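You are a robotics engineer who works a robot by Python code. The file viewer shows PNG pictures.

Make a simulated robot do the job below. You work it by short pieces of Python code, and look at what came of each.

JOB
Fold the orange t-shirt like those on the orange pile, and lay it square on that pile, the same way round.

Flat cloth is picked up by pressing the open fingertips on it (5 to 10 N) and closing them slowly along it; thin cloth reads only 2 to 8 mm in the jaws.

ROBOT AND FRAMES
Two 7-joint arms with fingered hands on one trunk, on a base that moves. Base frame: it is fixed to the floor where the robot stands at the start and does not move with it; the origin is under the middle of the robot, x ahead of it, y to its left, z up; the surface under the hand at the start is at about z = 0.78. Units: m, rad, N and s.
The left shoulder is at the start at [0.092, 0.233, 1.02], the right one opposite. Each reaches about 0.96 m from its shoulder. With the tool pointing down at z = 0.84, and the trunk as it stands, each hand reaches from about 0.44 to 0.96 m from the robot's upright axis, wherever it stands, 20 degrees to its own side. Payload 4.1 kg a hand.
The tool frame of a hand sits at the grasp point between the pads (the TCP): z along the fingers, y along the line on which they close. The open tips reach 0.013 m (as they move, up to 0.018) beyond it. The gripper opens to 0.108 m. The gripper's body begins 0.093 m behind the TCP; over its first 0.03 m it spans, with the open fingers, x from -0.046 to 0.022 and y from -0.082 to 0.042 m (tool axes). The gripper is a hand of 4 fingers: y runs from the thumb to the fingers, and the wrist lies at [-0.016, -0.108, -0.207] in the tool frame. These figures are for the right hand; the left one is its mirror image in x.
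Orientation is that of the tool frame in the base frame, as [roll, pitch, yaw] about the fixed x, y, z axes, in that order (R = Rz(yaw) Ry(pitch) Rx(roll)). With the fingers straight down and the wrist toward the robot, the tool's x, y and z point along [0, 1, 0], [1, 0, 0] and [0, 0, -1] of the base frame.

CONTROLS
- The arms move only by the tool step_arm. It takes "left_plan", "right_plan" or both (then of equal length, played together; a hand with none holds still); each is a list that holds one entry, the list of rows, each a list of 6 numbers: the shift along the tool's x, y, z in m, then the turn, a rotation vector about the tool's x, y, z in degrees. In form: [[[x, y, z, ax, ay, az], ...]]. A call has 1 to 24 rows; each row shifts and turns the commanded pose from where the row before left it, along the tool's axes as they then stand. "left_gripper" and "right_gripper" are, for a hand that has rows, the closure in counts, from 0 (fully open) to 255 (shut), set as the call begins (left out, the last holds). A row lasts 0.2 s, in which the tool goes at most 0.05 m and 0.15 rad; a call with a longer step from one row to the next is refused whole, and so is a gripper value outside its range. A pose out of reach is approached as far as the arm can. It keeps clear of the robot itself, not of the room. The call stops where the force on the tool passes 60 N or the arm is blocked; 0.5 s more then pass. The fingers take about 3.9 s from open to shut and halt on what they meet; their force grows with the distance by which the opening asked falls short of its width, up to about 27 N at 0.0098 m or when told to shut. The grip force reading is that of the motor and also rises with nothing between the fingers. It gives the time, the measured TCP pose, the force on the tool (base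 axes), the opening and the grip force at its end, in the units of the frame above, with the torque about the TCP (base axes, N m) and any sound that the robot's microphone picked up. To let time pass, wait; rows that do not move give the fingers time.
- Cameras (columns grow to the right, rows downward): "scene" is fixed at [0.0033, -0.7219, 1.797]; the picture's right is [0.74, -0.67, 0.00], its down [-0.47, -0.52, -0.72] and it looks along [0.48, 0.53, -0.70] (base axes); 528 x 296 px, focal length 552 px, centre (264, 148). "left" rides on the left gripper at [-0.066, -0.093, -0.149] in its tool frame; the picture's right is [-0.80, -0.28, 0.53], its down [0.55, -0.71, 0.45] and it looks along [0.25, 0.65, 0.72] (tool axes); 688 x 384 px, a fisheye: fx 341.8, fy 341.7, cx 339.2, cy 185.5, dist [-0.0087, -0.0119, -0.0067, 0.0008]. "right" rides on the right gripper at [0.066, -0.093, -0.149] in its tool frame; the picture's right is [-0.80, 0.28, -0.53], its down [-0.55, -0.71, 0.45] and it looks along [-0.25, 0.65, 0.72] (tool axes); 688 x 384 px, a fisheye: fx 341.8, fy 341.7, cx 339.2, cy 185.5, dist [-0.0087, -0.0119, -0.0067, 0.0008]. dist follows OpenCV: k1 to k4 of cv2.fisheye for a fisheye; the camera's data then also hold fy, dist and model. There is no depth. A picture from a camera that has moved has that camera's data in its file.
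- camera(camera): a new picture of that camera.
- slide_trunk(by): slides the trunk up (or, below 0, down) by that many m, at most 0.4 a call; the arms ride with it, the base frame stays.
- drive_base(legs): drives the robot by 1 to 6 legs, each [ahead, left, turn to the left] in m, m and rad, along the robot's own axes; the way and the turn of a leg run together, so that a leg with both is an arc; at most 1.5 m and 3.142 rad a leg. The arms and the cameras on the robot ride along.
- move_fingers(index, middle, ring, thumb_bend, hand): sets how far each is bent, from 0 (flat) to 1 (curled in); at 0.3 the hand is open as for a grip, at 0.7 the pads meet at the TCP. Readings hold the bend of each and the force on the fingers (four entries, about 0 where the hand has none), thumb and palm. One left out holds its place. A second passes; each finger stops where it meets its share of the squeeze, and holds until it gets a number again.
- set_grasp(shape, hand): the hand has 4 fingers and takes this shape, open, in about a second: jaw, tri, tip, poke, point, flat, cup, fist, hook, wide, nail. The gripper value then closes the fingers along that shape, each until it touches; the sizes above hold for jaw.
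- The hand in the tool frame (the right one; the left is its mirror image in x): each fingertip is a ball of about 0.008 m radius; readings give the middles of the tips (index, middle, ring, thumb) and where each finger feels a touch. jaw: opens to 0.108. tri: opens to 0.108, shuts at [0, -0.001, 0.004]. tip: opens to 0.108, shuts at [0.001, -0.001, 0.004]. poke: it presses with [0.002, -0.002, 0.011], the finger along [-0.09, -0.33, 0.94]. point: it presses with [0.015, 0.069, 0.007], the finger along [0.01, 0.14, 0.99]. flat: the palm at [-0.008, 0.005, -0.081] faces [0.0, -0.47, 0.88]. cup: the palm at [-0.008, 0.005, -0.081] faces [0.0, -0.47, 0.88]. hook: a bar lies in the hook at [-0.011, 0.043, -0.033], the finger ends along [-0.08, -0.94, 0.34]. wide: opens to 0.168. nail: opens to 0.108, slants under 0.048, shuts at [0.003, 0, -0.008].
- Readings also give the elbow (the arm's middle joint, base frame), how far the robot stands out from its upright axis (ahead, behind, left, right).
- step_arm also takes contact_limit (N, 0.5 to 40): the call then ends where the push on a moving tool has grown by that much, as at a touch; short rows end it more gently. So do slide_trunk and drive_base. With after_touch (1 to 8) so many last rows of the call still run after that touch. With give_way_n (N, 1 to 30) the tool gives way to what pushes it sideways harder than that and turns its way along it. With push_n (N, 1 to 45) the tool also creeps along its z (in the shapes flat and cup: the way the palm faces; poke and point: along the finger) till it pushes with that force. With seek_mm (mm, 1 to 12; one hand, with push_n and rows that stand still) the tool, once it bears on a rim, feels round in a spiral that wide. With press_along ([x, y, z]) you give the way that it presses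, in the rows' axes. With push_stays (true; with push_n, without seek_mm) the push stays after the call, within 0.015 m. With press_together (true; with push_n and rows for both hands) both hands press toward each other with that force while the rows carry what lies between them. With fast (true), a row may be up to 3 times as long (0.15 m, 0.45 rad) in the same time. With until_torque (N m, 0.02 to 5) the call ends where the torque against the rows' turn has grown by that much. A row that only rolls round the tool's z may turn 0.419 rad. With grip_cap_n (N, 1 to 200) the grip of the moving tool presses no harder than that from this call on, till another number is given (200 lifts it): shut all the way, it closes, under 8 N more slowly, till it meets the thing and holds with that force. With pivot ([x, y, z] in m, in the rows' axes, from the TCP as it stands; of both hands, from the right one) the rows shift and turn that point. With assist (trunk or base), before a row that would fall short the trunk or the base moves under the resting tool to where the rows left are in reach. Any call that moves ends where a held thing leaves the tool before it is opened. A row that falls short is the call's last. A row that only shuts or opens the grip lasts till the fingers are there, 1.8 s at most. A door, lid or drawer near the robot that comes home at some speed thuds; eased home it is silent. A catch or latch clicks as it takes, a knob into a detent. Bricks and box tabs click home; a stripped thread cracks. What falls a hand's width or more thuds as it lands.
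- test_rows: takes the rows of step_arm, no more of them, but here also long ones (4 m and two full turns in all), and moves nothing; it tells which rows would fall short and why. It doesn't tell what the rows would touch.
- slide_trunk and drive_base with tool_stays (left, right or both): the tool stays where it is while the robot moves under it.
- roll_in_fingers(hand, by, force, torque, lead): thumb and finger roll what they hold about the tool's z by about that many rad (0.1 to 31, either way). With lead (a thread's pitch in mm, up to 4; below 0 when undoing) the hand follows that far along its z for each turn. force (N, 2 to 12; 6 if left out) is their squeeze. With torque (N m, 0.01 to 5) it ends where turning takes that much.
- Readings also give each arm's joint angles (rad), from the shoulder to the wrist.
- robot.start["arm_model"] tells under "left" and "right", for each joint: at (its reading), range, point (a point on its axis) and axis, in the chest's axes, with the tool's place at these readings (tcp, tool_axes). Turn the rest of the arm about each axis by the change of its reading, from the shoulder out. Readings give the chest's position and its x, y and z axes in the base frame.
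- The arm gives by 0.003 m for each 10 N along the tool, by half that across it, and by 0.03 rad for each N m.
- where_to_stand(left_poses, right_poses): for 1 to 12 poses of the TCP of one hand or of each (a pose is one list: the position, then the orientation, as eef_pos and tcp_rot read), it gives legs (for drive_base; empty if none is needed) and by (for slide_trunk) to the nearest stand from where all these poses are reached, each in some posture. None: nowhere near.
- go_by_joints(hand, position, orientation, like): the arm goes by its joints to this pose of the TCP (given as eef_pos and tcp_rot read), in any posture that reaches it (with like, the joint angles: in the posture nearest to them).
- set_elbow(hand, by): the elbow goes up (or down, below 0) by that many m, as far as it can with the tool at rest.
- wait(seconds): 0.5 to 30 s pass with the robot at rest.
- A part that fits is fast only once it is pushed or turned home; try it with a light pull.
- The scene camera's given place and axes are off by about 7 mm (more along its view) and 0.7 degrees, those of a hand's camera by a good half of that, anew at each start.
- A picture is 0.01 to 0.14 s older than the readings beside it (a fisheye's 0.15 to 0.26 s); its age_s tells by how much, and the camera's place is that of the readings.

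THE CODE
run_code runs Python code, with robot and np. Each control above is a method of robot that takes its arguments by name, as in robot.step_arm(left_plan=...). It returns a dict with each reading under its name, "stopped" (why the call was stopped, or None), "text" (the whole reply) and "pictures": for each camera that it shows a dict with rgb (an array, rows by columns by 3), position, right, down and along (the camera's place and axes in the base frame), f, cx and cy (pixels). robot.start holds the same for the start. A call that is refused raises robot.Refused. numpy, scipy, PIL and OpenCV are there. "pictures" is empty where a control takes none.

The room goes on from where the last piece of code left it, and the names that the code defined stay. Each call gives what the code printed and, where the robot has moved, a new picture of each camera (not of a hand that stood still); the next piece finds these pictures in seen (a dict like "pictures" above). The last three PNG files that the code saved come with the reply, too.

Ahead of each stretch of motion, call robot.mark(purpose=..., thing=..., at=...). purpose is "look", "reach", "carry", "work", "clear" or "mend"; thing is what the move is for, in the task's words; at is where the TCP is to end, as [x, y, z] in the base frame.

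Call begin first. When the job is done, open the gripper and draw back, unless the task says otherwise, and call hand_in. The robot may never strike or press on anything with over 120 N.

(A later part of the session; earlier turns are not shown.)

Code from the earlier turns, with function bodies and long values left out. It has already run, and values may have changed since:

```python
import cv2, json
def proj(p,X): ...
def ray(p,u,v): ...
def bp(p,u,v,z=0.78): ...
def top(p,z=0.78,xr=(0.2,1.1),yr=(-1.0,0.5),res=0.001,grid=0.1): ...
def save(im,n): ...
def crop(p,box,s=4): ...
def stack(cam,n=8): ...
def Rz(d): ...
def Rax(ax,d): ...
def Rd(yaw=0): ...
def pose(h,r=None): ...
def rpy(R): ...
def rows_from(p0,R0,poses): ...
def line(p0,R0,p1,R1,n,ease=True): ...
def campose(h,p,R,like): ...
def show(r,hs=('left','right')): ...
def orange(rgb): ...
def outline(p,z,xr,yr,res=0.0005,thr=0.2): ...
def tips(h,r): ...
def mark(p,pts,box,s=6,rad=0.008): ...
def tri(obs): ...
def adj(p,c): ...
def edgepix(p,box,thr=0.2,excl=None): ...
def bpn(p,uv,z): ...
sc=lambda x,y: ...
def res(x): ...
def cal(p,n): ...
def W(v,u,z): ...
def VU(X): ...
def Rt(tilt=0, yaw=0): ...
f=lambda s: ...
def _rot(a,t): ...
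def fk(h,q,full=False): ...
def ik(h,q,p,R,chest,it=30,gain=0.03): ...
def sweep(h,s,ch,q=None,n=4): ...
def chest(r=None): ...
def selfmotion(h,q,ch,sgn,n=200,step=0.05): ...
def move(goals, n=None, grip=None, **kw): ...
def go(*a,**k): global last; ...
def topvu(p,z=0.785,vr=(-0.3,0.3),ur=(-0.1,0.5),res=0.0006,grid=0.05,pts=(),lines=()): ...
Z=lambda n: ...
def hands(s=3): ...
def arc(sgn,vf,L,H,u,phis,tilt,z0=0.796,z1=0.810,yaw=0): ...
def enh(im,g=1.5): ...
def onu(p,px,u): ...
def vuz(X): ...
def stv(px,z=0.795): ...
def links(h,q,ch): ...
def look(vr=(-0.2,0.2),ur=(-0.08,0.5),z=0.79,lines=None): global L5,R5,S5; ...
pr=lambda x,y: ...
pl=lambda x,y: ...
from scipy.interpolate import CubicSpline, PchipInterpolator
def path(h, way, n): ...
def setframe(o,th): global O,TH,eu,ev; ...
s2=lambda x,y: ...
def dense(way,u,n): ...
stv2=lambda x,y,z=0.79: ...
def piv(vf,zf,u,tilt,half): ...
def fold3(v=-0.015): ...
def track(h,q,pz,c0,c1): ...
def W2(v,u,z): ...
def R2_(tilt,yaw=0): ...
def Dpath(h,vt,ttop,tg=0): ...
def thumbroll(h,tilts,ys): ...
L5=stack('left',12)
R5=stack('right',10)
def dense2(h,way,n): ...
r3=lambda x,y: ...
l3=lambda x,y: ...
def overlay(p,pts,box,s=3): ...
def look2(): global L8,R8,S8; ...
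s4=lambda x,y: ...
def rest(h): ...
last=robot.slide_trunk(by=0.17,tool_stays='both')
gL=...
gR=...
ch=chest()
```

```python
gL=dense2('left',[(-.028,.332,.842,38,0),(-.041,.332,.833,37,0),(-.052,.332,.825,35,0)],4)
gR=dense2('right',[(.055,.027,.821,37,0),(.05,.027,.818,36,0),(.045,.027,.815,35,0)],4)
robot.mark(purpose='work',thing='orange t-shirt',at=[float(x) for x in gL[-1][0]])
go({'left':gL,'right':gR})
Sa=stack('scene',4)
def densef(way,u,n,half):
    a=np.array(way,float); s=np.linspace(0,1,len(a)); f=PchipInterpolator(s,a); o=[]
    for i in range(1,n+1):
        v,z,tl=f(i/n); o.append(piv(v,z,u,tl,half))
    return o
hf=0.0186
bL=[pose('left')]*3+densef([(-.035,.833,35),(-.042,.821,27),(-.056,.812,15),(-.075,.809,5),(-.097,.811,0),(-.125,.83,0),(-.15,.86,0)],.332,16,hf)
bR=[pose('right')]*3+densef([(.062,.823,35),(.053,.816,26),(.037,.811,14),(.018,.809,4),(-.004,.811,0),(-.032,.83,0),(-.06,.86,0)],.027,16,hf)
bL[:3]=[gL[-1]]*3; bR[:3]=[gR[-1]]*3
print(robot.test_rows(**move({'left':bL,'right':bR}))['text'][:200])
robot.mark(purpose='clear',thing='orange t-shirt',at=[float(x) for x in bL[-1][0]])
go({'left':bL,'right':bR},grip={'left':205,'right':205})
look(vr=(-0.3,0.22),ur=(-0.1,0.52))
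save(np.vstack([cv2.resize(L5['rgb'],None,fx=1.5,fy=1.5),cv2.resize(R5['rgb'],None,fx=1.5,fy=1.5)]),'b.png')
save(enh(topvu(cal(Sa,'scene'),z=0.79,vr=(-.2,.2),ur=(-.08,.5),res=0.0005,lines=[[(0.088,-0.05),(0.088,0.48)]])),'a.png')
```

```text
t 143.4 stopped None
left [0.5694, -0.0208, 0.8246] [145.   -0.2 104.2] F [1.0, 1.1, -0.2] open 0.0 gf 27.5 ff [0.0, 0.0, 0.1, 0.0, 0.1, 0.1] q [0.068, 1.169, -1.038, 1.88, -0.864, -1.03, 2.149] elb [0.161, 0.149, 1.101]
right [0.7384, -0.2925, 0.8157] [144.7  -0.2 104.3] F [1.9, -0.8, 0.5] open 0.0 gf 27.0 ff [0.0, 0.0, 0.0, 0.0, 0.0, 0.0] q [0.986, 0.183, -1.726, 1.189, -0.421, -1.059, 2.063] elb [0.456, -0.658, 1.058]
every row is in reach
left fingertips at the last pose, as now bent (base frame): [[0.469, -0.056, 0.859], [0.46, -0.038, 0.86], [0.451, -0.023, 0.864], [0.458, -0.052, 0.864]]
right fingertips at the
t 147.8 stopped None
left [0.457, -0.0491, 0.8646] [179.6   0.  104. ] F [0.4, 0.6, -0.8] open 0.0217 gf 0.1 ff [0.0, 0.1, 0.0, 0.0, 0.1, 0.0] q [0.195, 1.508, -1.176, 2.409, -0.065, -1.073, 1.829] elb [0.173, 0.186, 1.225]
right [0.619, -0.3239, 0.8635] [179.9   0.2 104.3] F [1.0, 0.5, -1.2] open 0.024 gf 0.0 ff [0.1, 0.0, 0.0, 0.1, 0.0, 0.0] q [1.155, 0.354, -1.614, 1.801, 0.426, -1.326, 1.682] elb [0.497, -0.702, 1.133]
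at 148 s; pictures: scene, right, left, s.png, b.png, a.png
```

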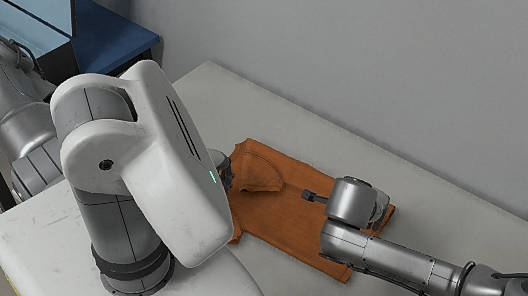

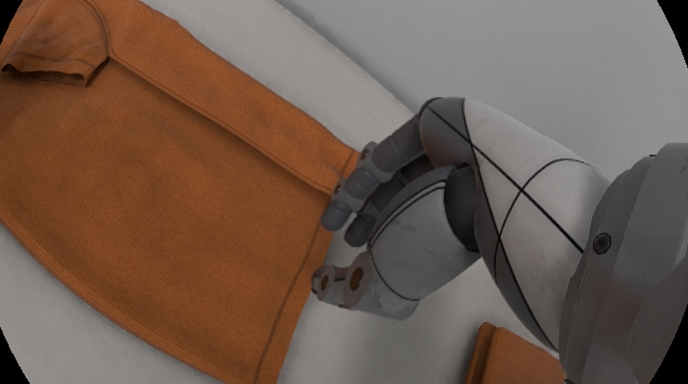

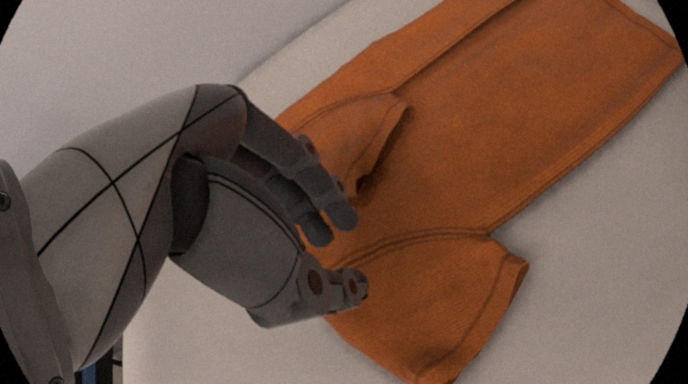

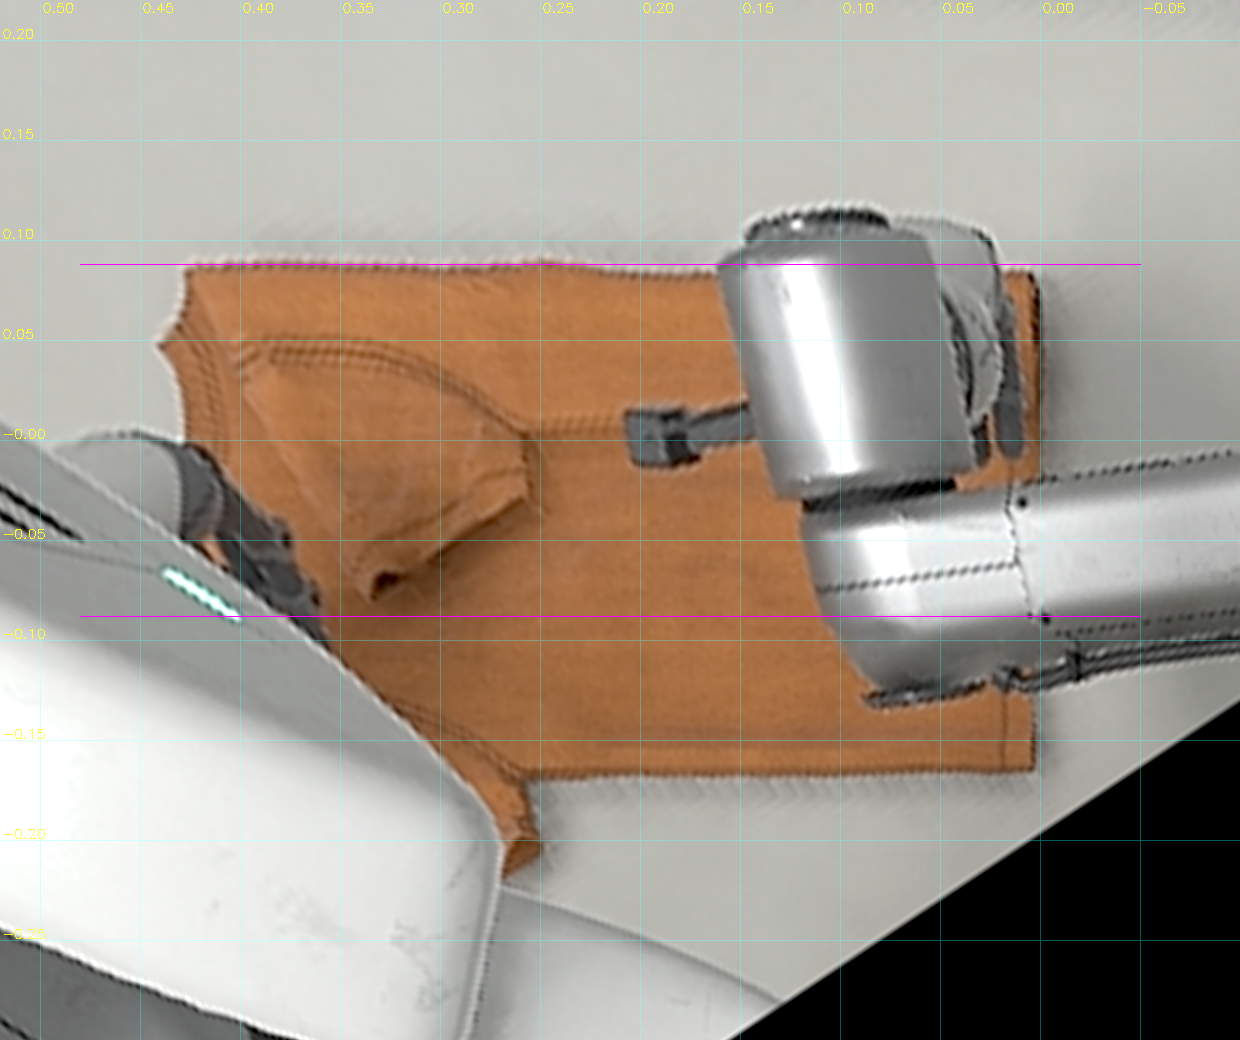

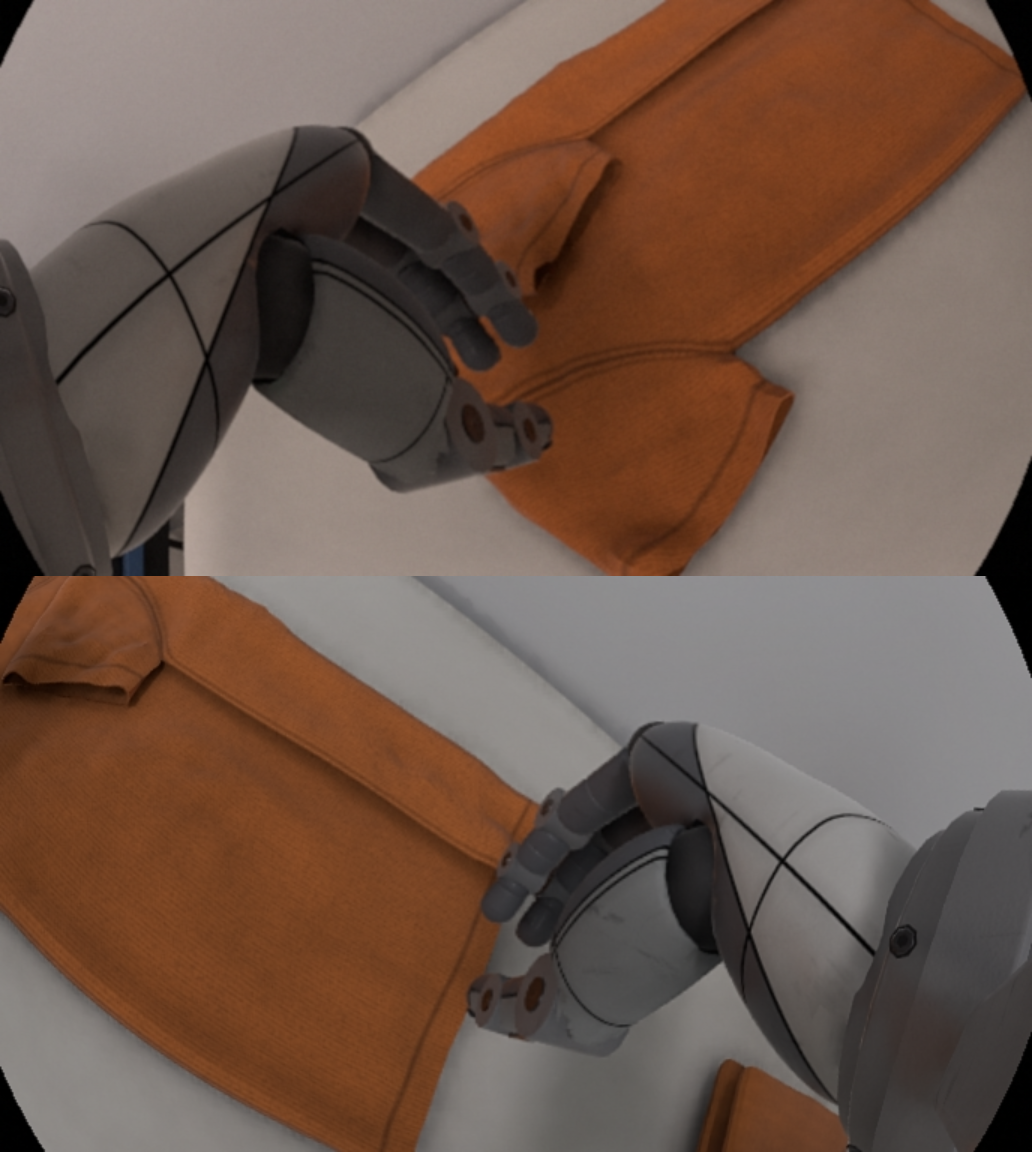

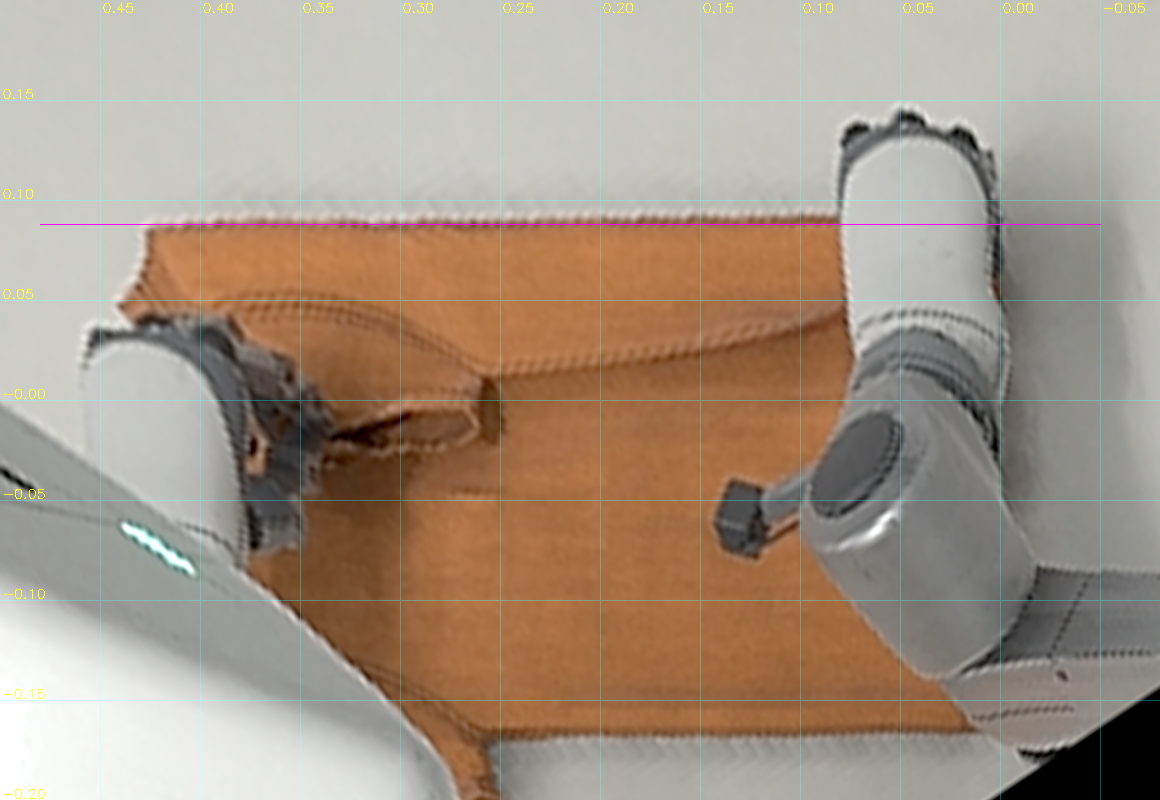

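```python
save(enh(topvu(L5,z=0.785,vr=(-0.3,0.12),ur=(0.1,0.5),res=0.0004,grid=0.025)),'a.png')
save(enh(topvu(R5,z=0.785,vr=(-0.22,0.14),ur=(-0.06,0.4),res=0.0004,grid=0.025)),'b.png')
# far cuff tip triangulation
print(tips('left',last).round(3), [np.round(vuz(t),3) for t in tips('left',last)],[np.round(vuz(t),3) for t in tips('right',last)])
```

```text
[[ 0.477 -0.052  0.861]
 [ 0.473 -0.036  0.861]
 [ 0.468 -0.019  0.865]
 [ 0.44  -0.053  0.862]] [array([-0.15 ,  0.324,  0.861]), array([-0.15 ,  0.341,  0.861]), array([-0.15 ,  0.359,  0.865]), array([-0.186,  0.333,  0.862])] [array([-0.059,  0.035,  0.86 ]), array([-0.061,  0.016,  0.859]), array([-0.059, -0.001,  0.862]), array([-0.097,  0.025,  0.86 ])]
at 148 s; pictures: a.png, b.png
```

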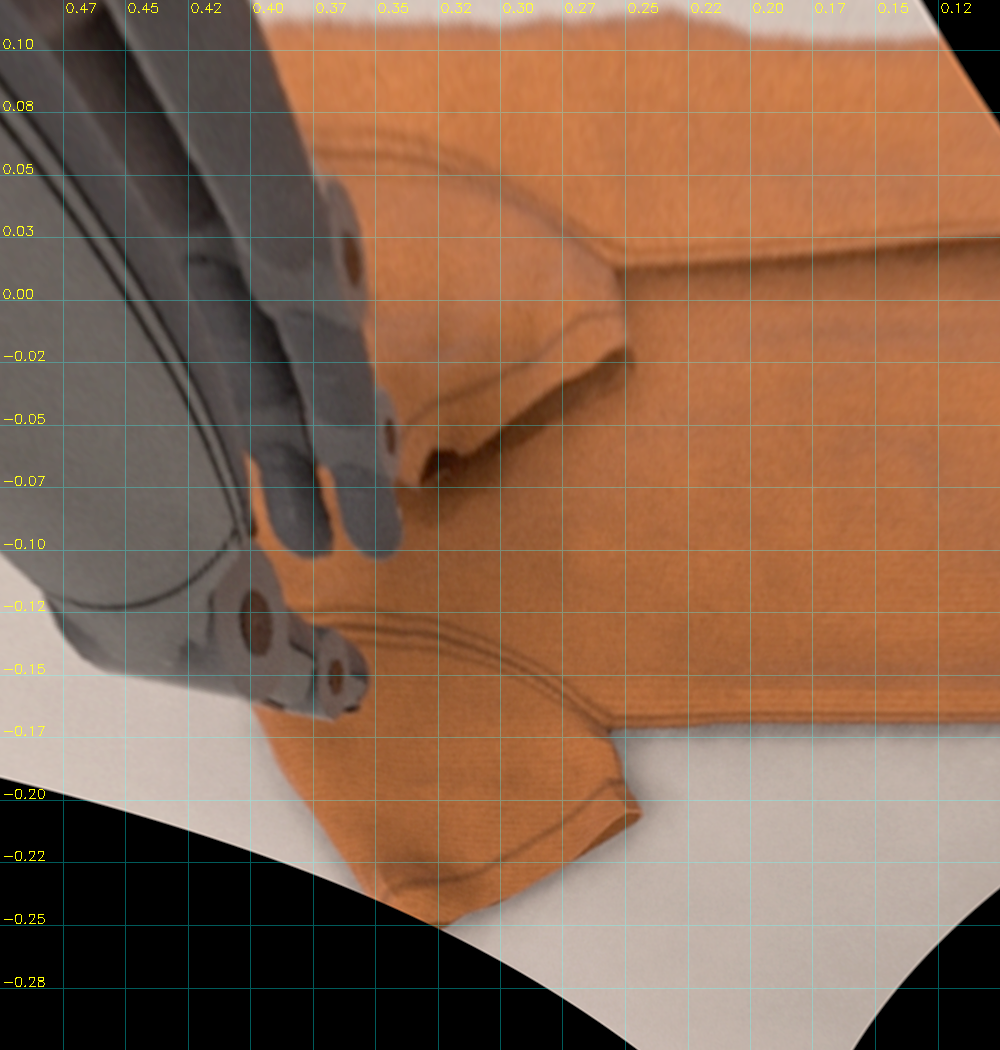

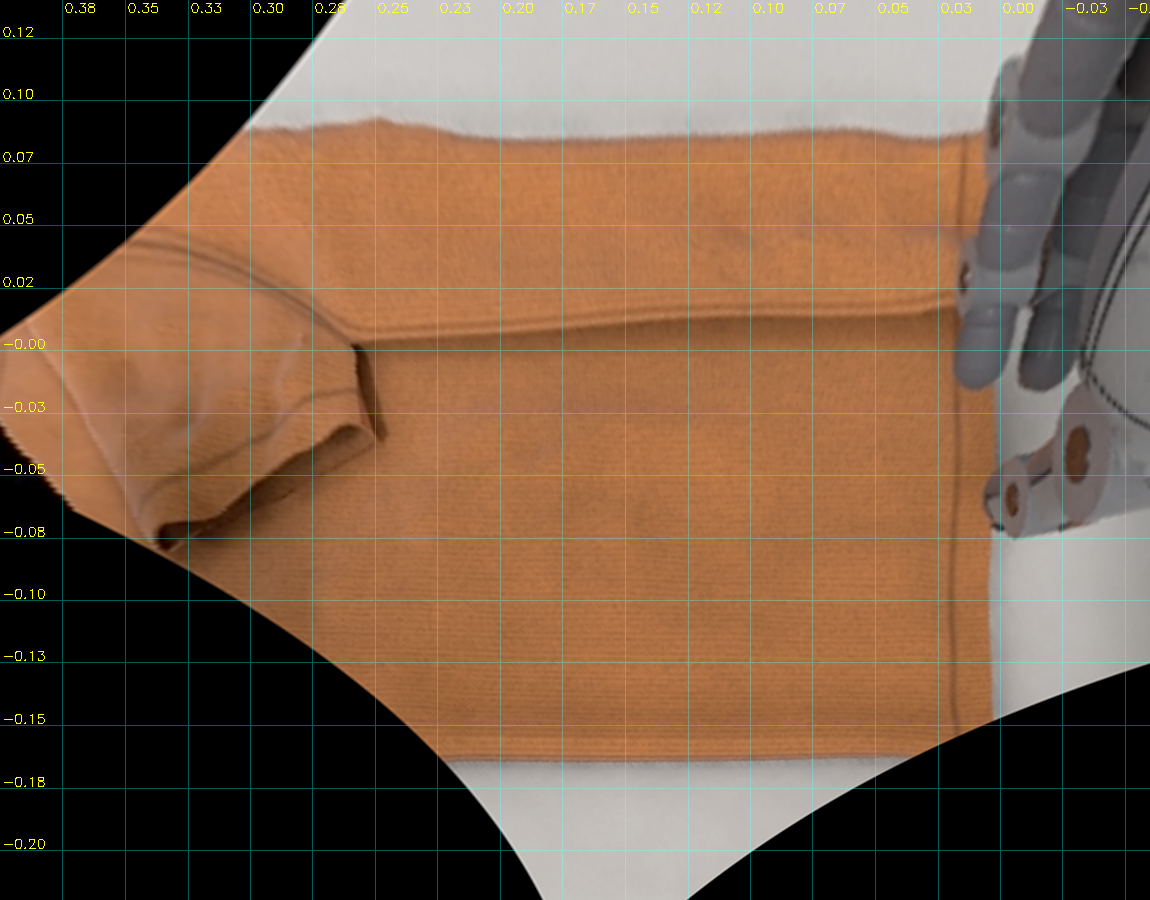

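```python
gL=path('left',[(W(-.205,.330,.845),Rt()),(W(-.224,.329,.803),Rt())],7)
gR=path('right',[(W(-.122,.029,.845),Rt()),(W(-.139,.030,.802),Rt())],7)
print(robot.test_rows(**move({'left':gL,'right':gR}))['text'][:100])
robot.mark(purpose='reach',thing='orange t-shirt',at=[float(x) for x in gL[-1][0]])
go({'left':gL,'right':gR},grip={'left':172,'right':185})
look(vr=(-0.3,0.22),ur=(-0.1,0.52))
print([np.round(vuz(t),3) for t in tips('left',last)],[np.round(vuz(t),3) for t in tips('right',last)])
```

```text
every row is in reach
left fingertips at the last pose, as now bent (base frame): [[0.423, -0.07, 0.
t 149.6 stopped None
left [0.4038, -0.0653, 0.8018] [-179.7   -0.1  104. ] F [1.7, 1.4, -0.5] open 0.0353 gf 0.0 ff [0.1, 0.1, 0.1, 0.0, 0.0, 0.0] q [0.065, 1.388, -1.251, 2.332, -0.286, -1.101, 1.895] elb [0.15, 0.178, 1.175]
right [0.5589, -0.3336, 0.802] [-179.7   -0.2  104.3] F [1.0, 0.4, 0.1] open 0.0311 gf 0.0 ff [0.0, 0.0, 0.0, 0.0, 0.1, 0.1] q [1.04, 0.335, -1.723, 1.833, 0.271, -1.351, 1.785] elb [0.474, -0.708, 1.088]
[array([-0.199,  0.32 ,  0.797]), array([-0.197,  0.338,  0.798]), array([-0.198,  0.356,  0.802]), array([-0.249,  0.332,  0.799])] [array([-0.116,  0.039,  0.797]), array([-0.117,  0.022,  0.797]), array([-0.116,  0.004,  0.801]), array([-0.162,  0.031,  0.799])]
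at 150 s; pictures: scene, right, left, s.png, a.png, b.png
```

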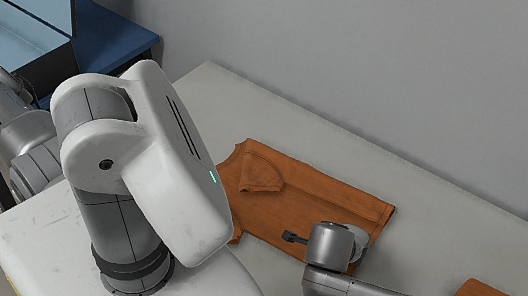

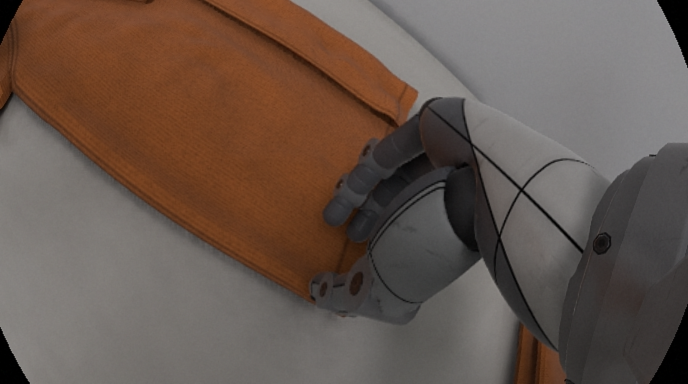

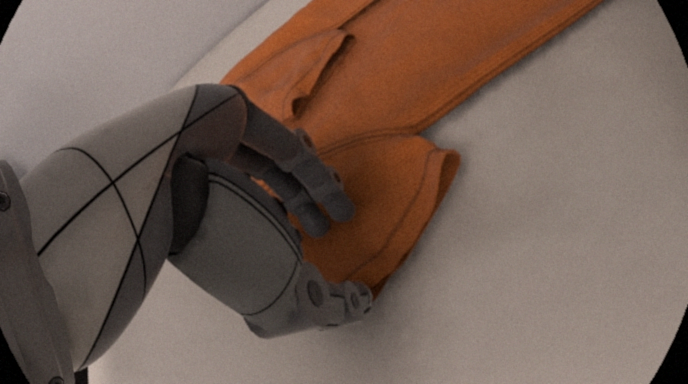

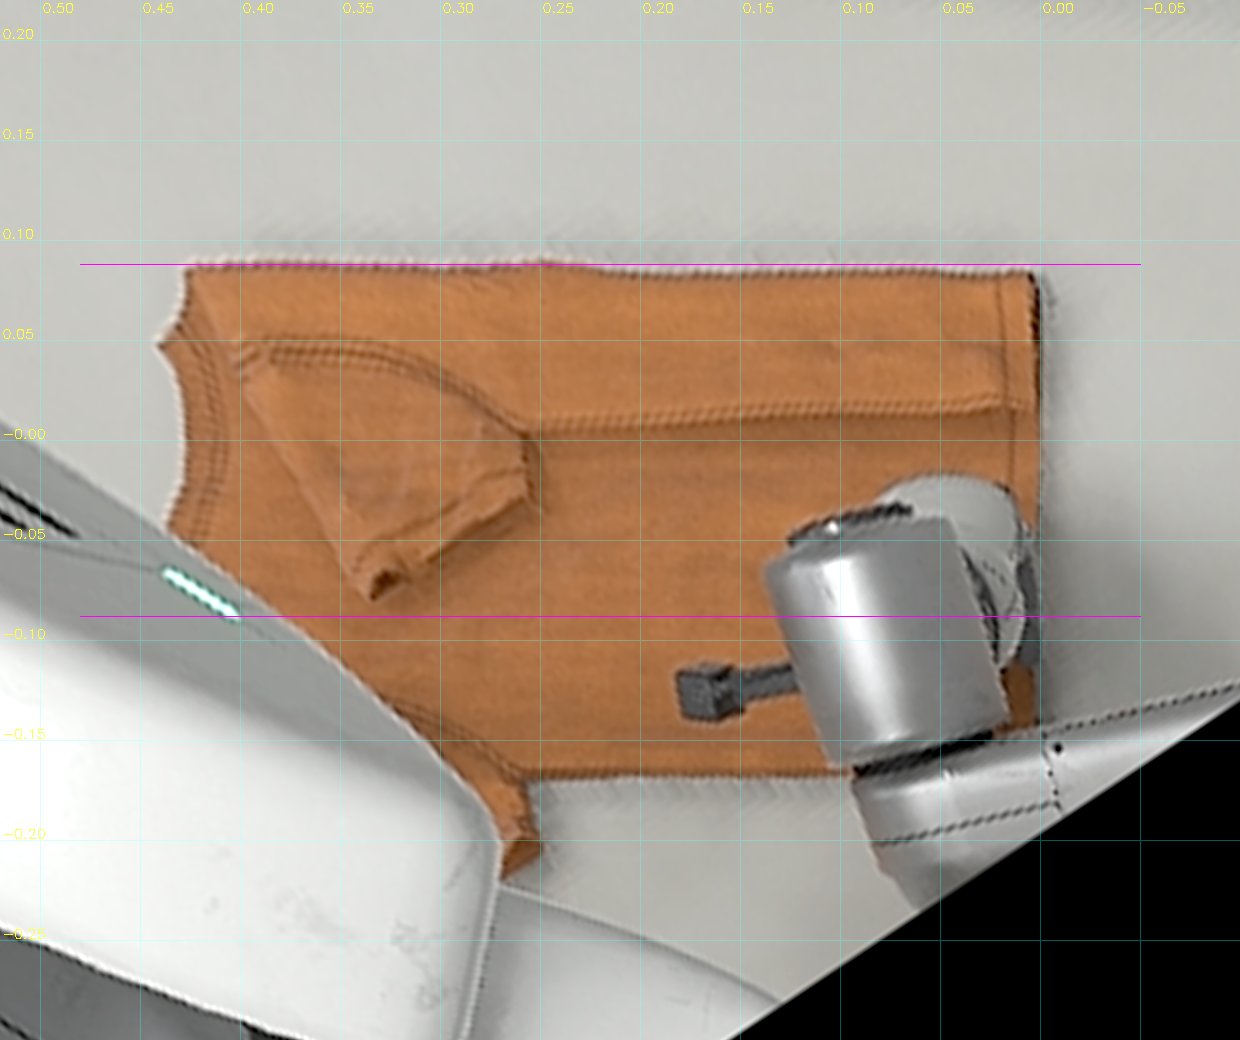

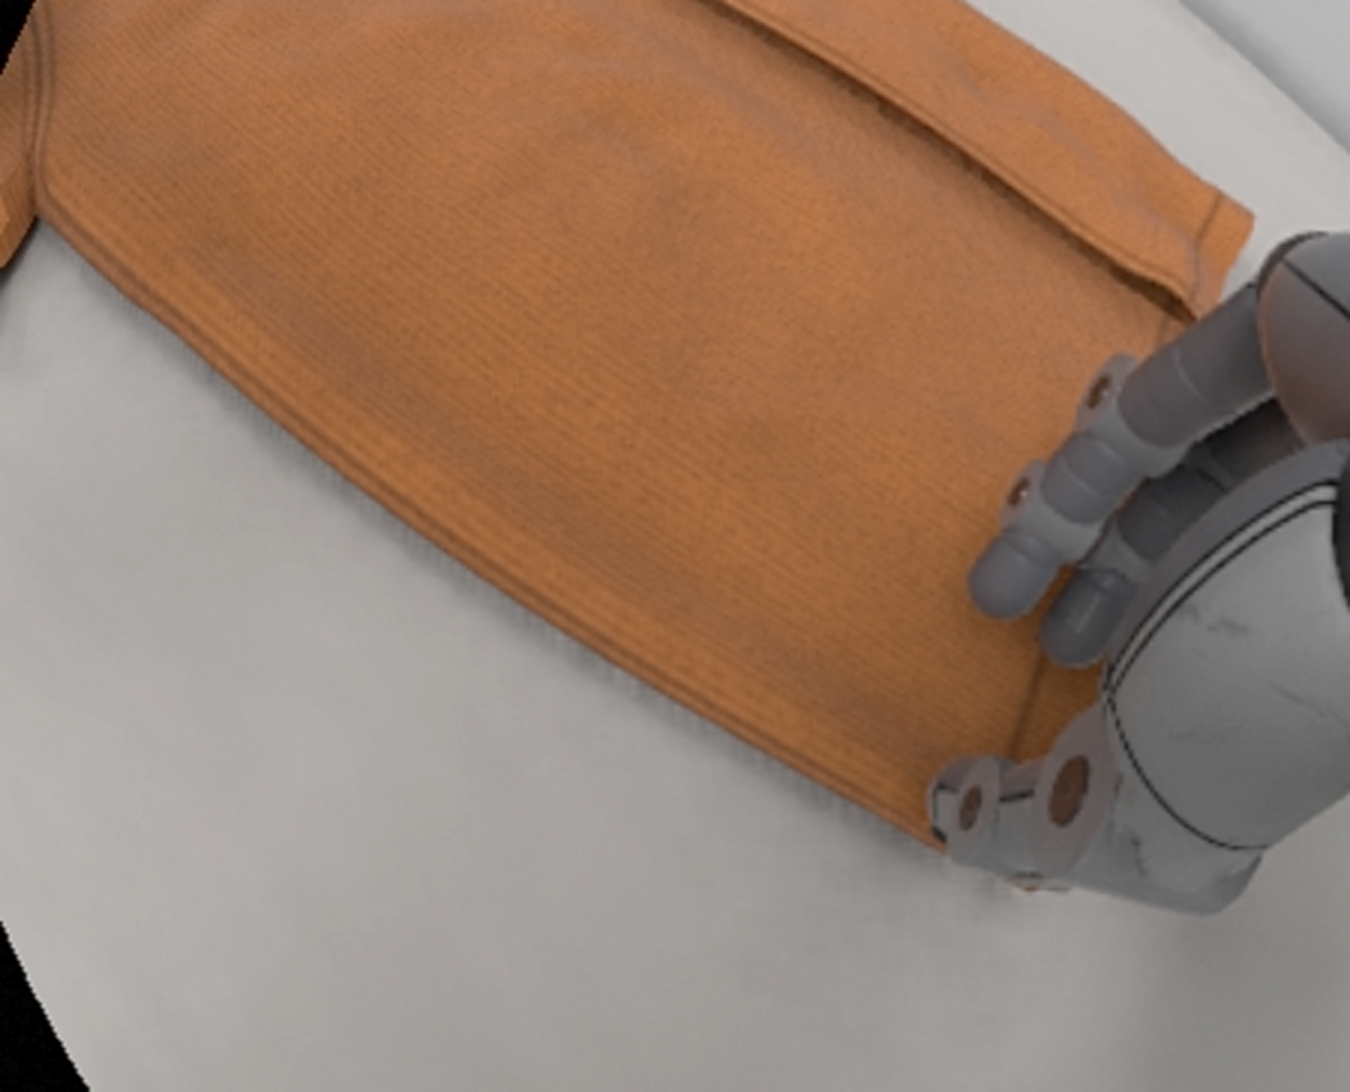

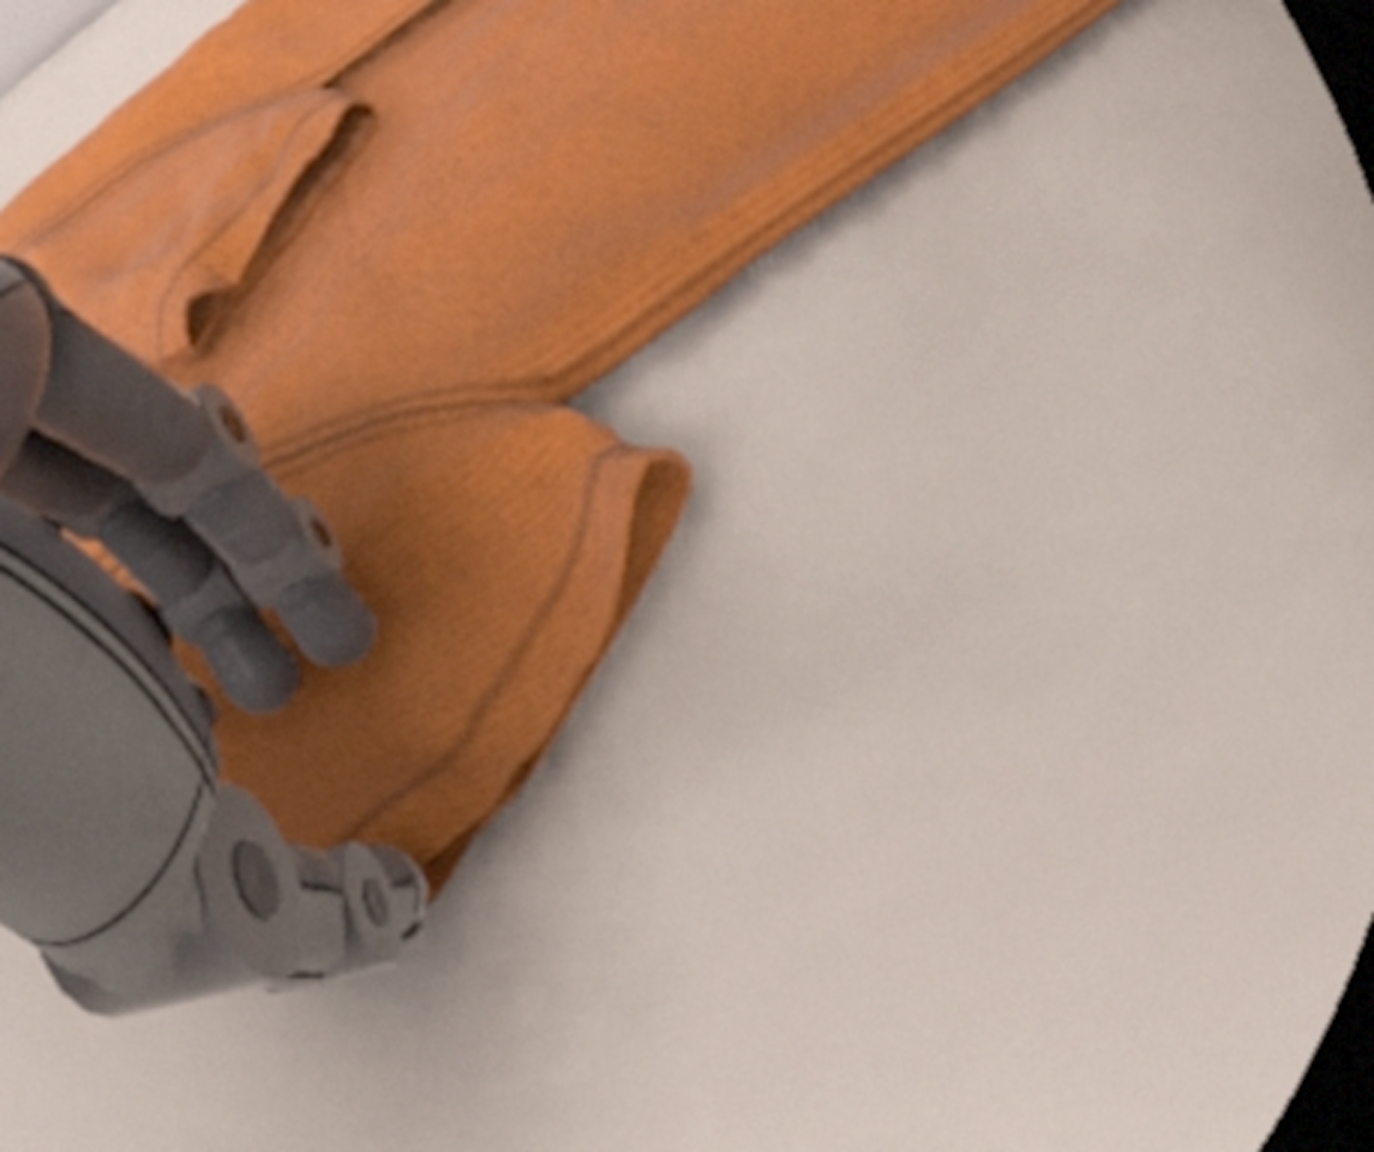

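```python
robot.mark(purpose='work',thing='orange t-shirt',at=[float(x) for x in W(-.206,.329,.794)])
last=robot.step_arm(left_plan=Z(6),right_plan=Z(6),push_n=7); show(last)
z0=[0,0,0,0,0,0]; st=[0,0.003,0,0,0,0]
last=robot.step_arm(left_plan=[[st]*6+[z0]*4],right_plan=[[st]*5+[z0]*5],left_gripper=255,right_gripper=255,push_n=7); show(last)
a=vuz(pose('left')[0]); b=vuz(pose('right')[0]); print(a,b)
gL=dense2('left',[(a[0],a[1],a[2],0,0),(-.197,.329,.832,-8,0),(-.17,.329,.868,-20,0)],8)
gR=dense2('right',[(b[0],b[1],b[2],0,0),(-.122,.03,.81,-8,0),(-.115,.03,.824,-20,0)],8)
robot.mark(purpose='work',thing='orange t-shirt',at=[float(x) for x in gL[-1][0]])
go({'left':gL,'right':gR})
look(vr=(-0.3,0.22),ur=(-0.1,0.52))
```

```text
t 151.3 stopped None
left [0.4038, -0.066, 0.7941] [-180.    -0.1  103.9] F [2.0, 1.6, 5.6] open 0.0353 gf 0.0 ff [0.1, 0.0, 0.0, 0.1, 0.1, 0.1] q [0.058, 1.37, -1.25, 2.306, -0.302, -1.091, 1.897] elb [0.149, 0.177, 1.168]
right [0.5594, -0.3336, 0.7941] [179.9  -0.3 104.3] F [1.1, -1.9, 7.7] open 0.03 gf 0.1 ff [0.0, 0.1, 0.0, 0.0, 0.0, 0.0] q [1.025, 0.328, -1.728, 1.808, 0.25, -1.335, 1.787] elb [0.471, -0.708, 1.083]
t 153.8 stopped None
left [0.421, -0.0616, 0.7944] [-179.8   -0.2  103.9] F [-0.2, 0.4, 7.0] open 0.0 gf 27.0 ff [0.0, 0.0, 0.0, 0.0, 0.0, 0.0] q [0.091, 1.367, -1.234, 2.286, -0.248, -1.073, 1.873] elb [0.157, 0.176, 1.168]
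right [0.574, -0.3302, 0.7937] [-179.8   -0.3  104.3] F [-0.7, -0.7, 5.3] open 0.0 gf 26.8 ff [0.1, 0.0, 0.0, 0.0, 0.1, 0.0] q [1.035, 0.321, -1.712, 1.768, 0.274, -1.302, 1.763] elb [0.473, -0.704, 1.085]
[-0.2062  0.329   0.7944] [-0.1238  0.0311  0.7937]
t 156.7 stopped None
left [0.4556, -0.052, 0.8653] [-160.     0.2  104.5] F [1.6, 0.2, -2.1] open 0.0 gf 26.8 ff [0.0, 0.1, 0.0, 0.0, 0.0, 0.0] q [0.449, 1.529, -1.194, 2.391, 0.611, -1.051, 1.545] elb [0.213, 0.182, 1.25]
right [0.5827, -0.3294, 0.8211] [-160.     0.1  103.8] F [-0.9, 1.9, -0.6] open 0.0 gf 27.1 ff [0.0, 0.0, 0.0, 0.0, 0.1, 0.0] q [1.159, 0.305, -1.571, 1.689, 0.819, -1.292, 1.518] elb [0.498, -0.683, 1.131]
at 157 s; pictures: scene, right, left, s.png, a.png, b.png
```

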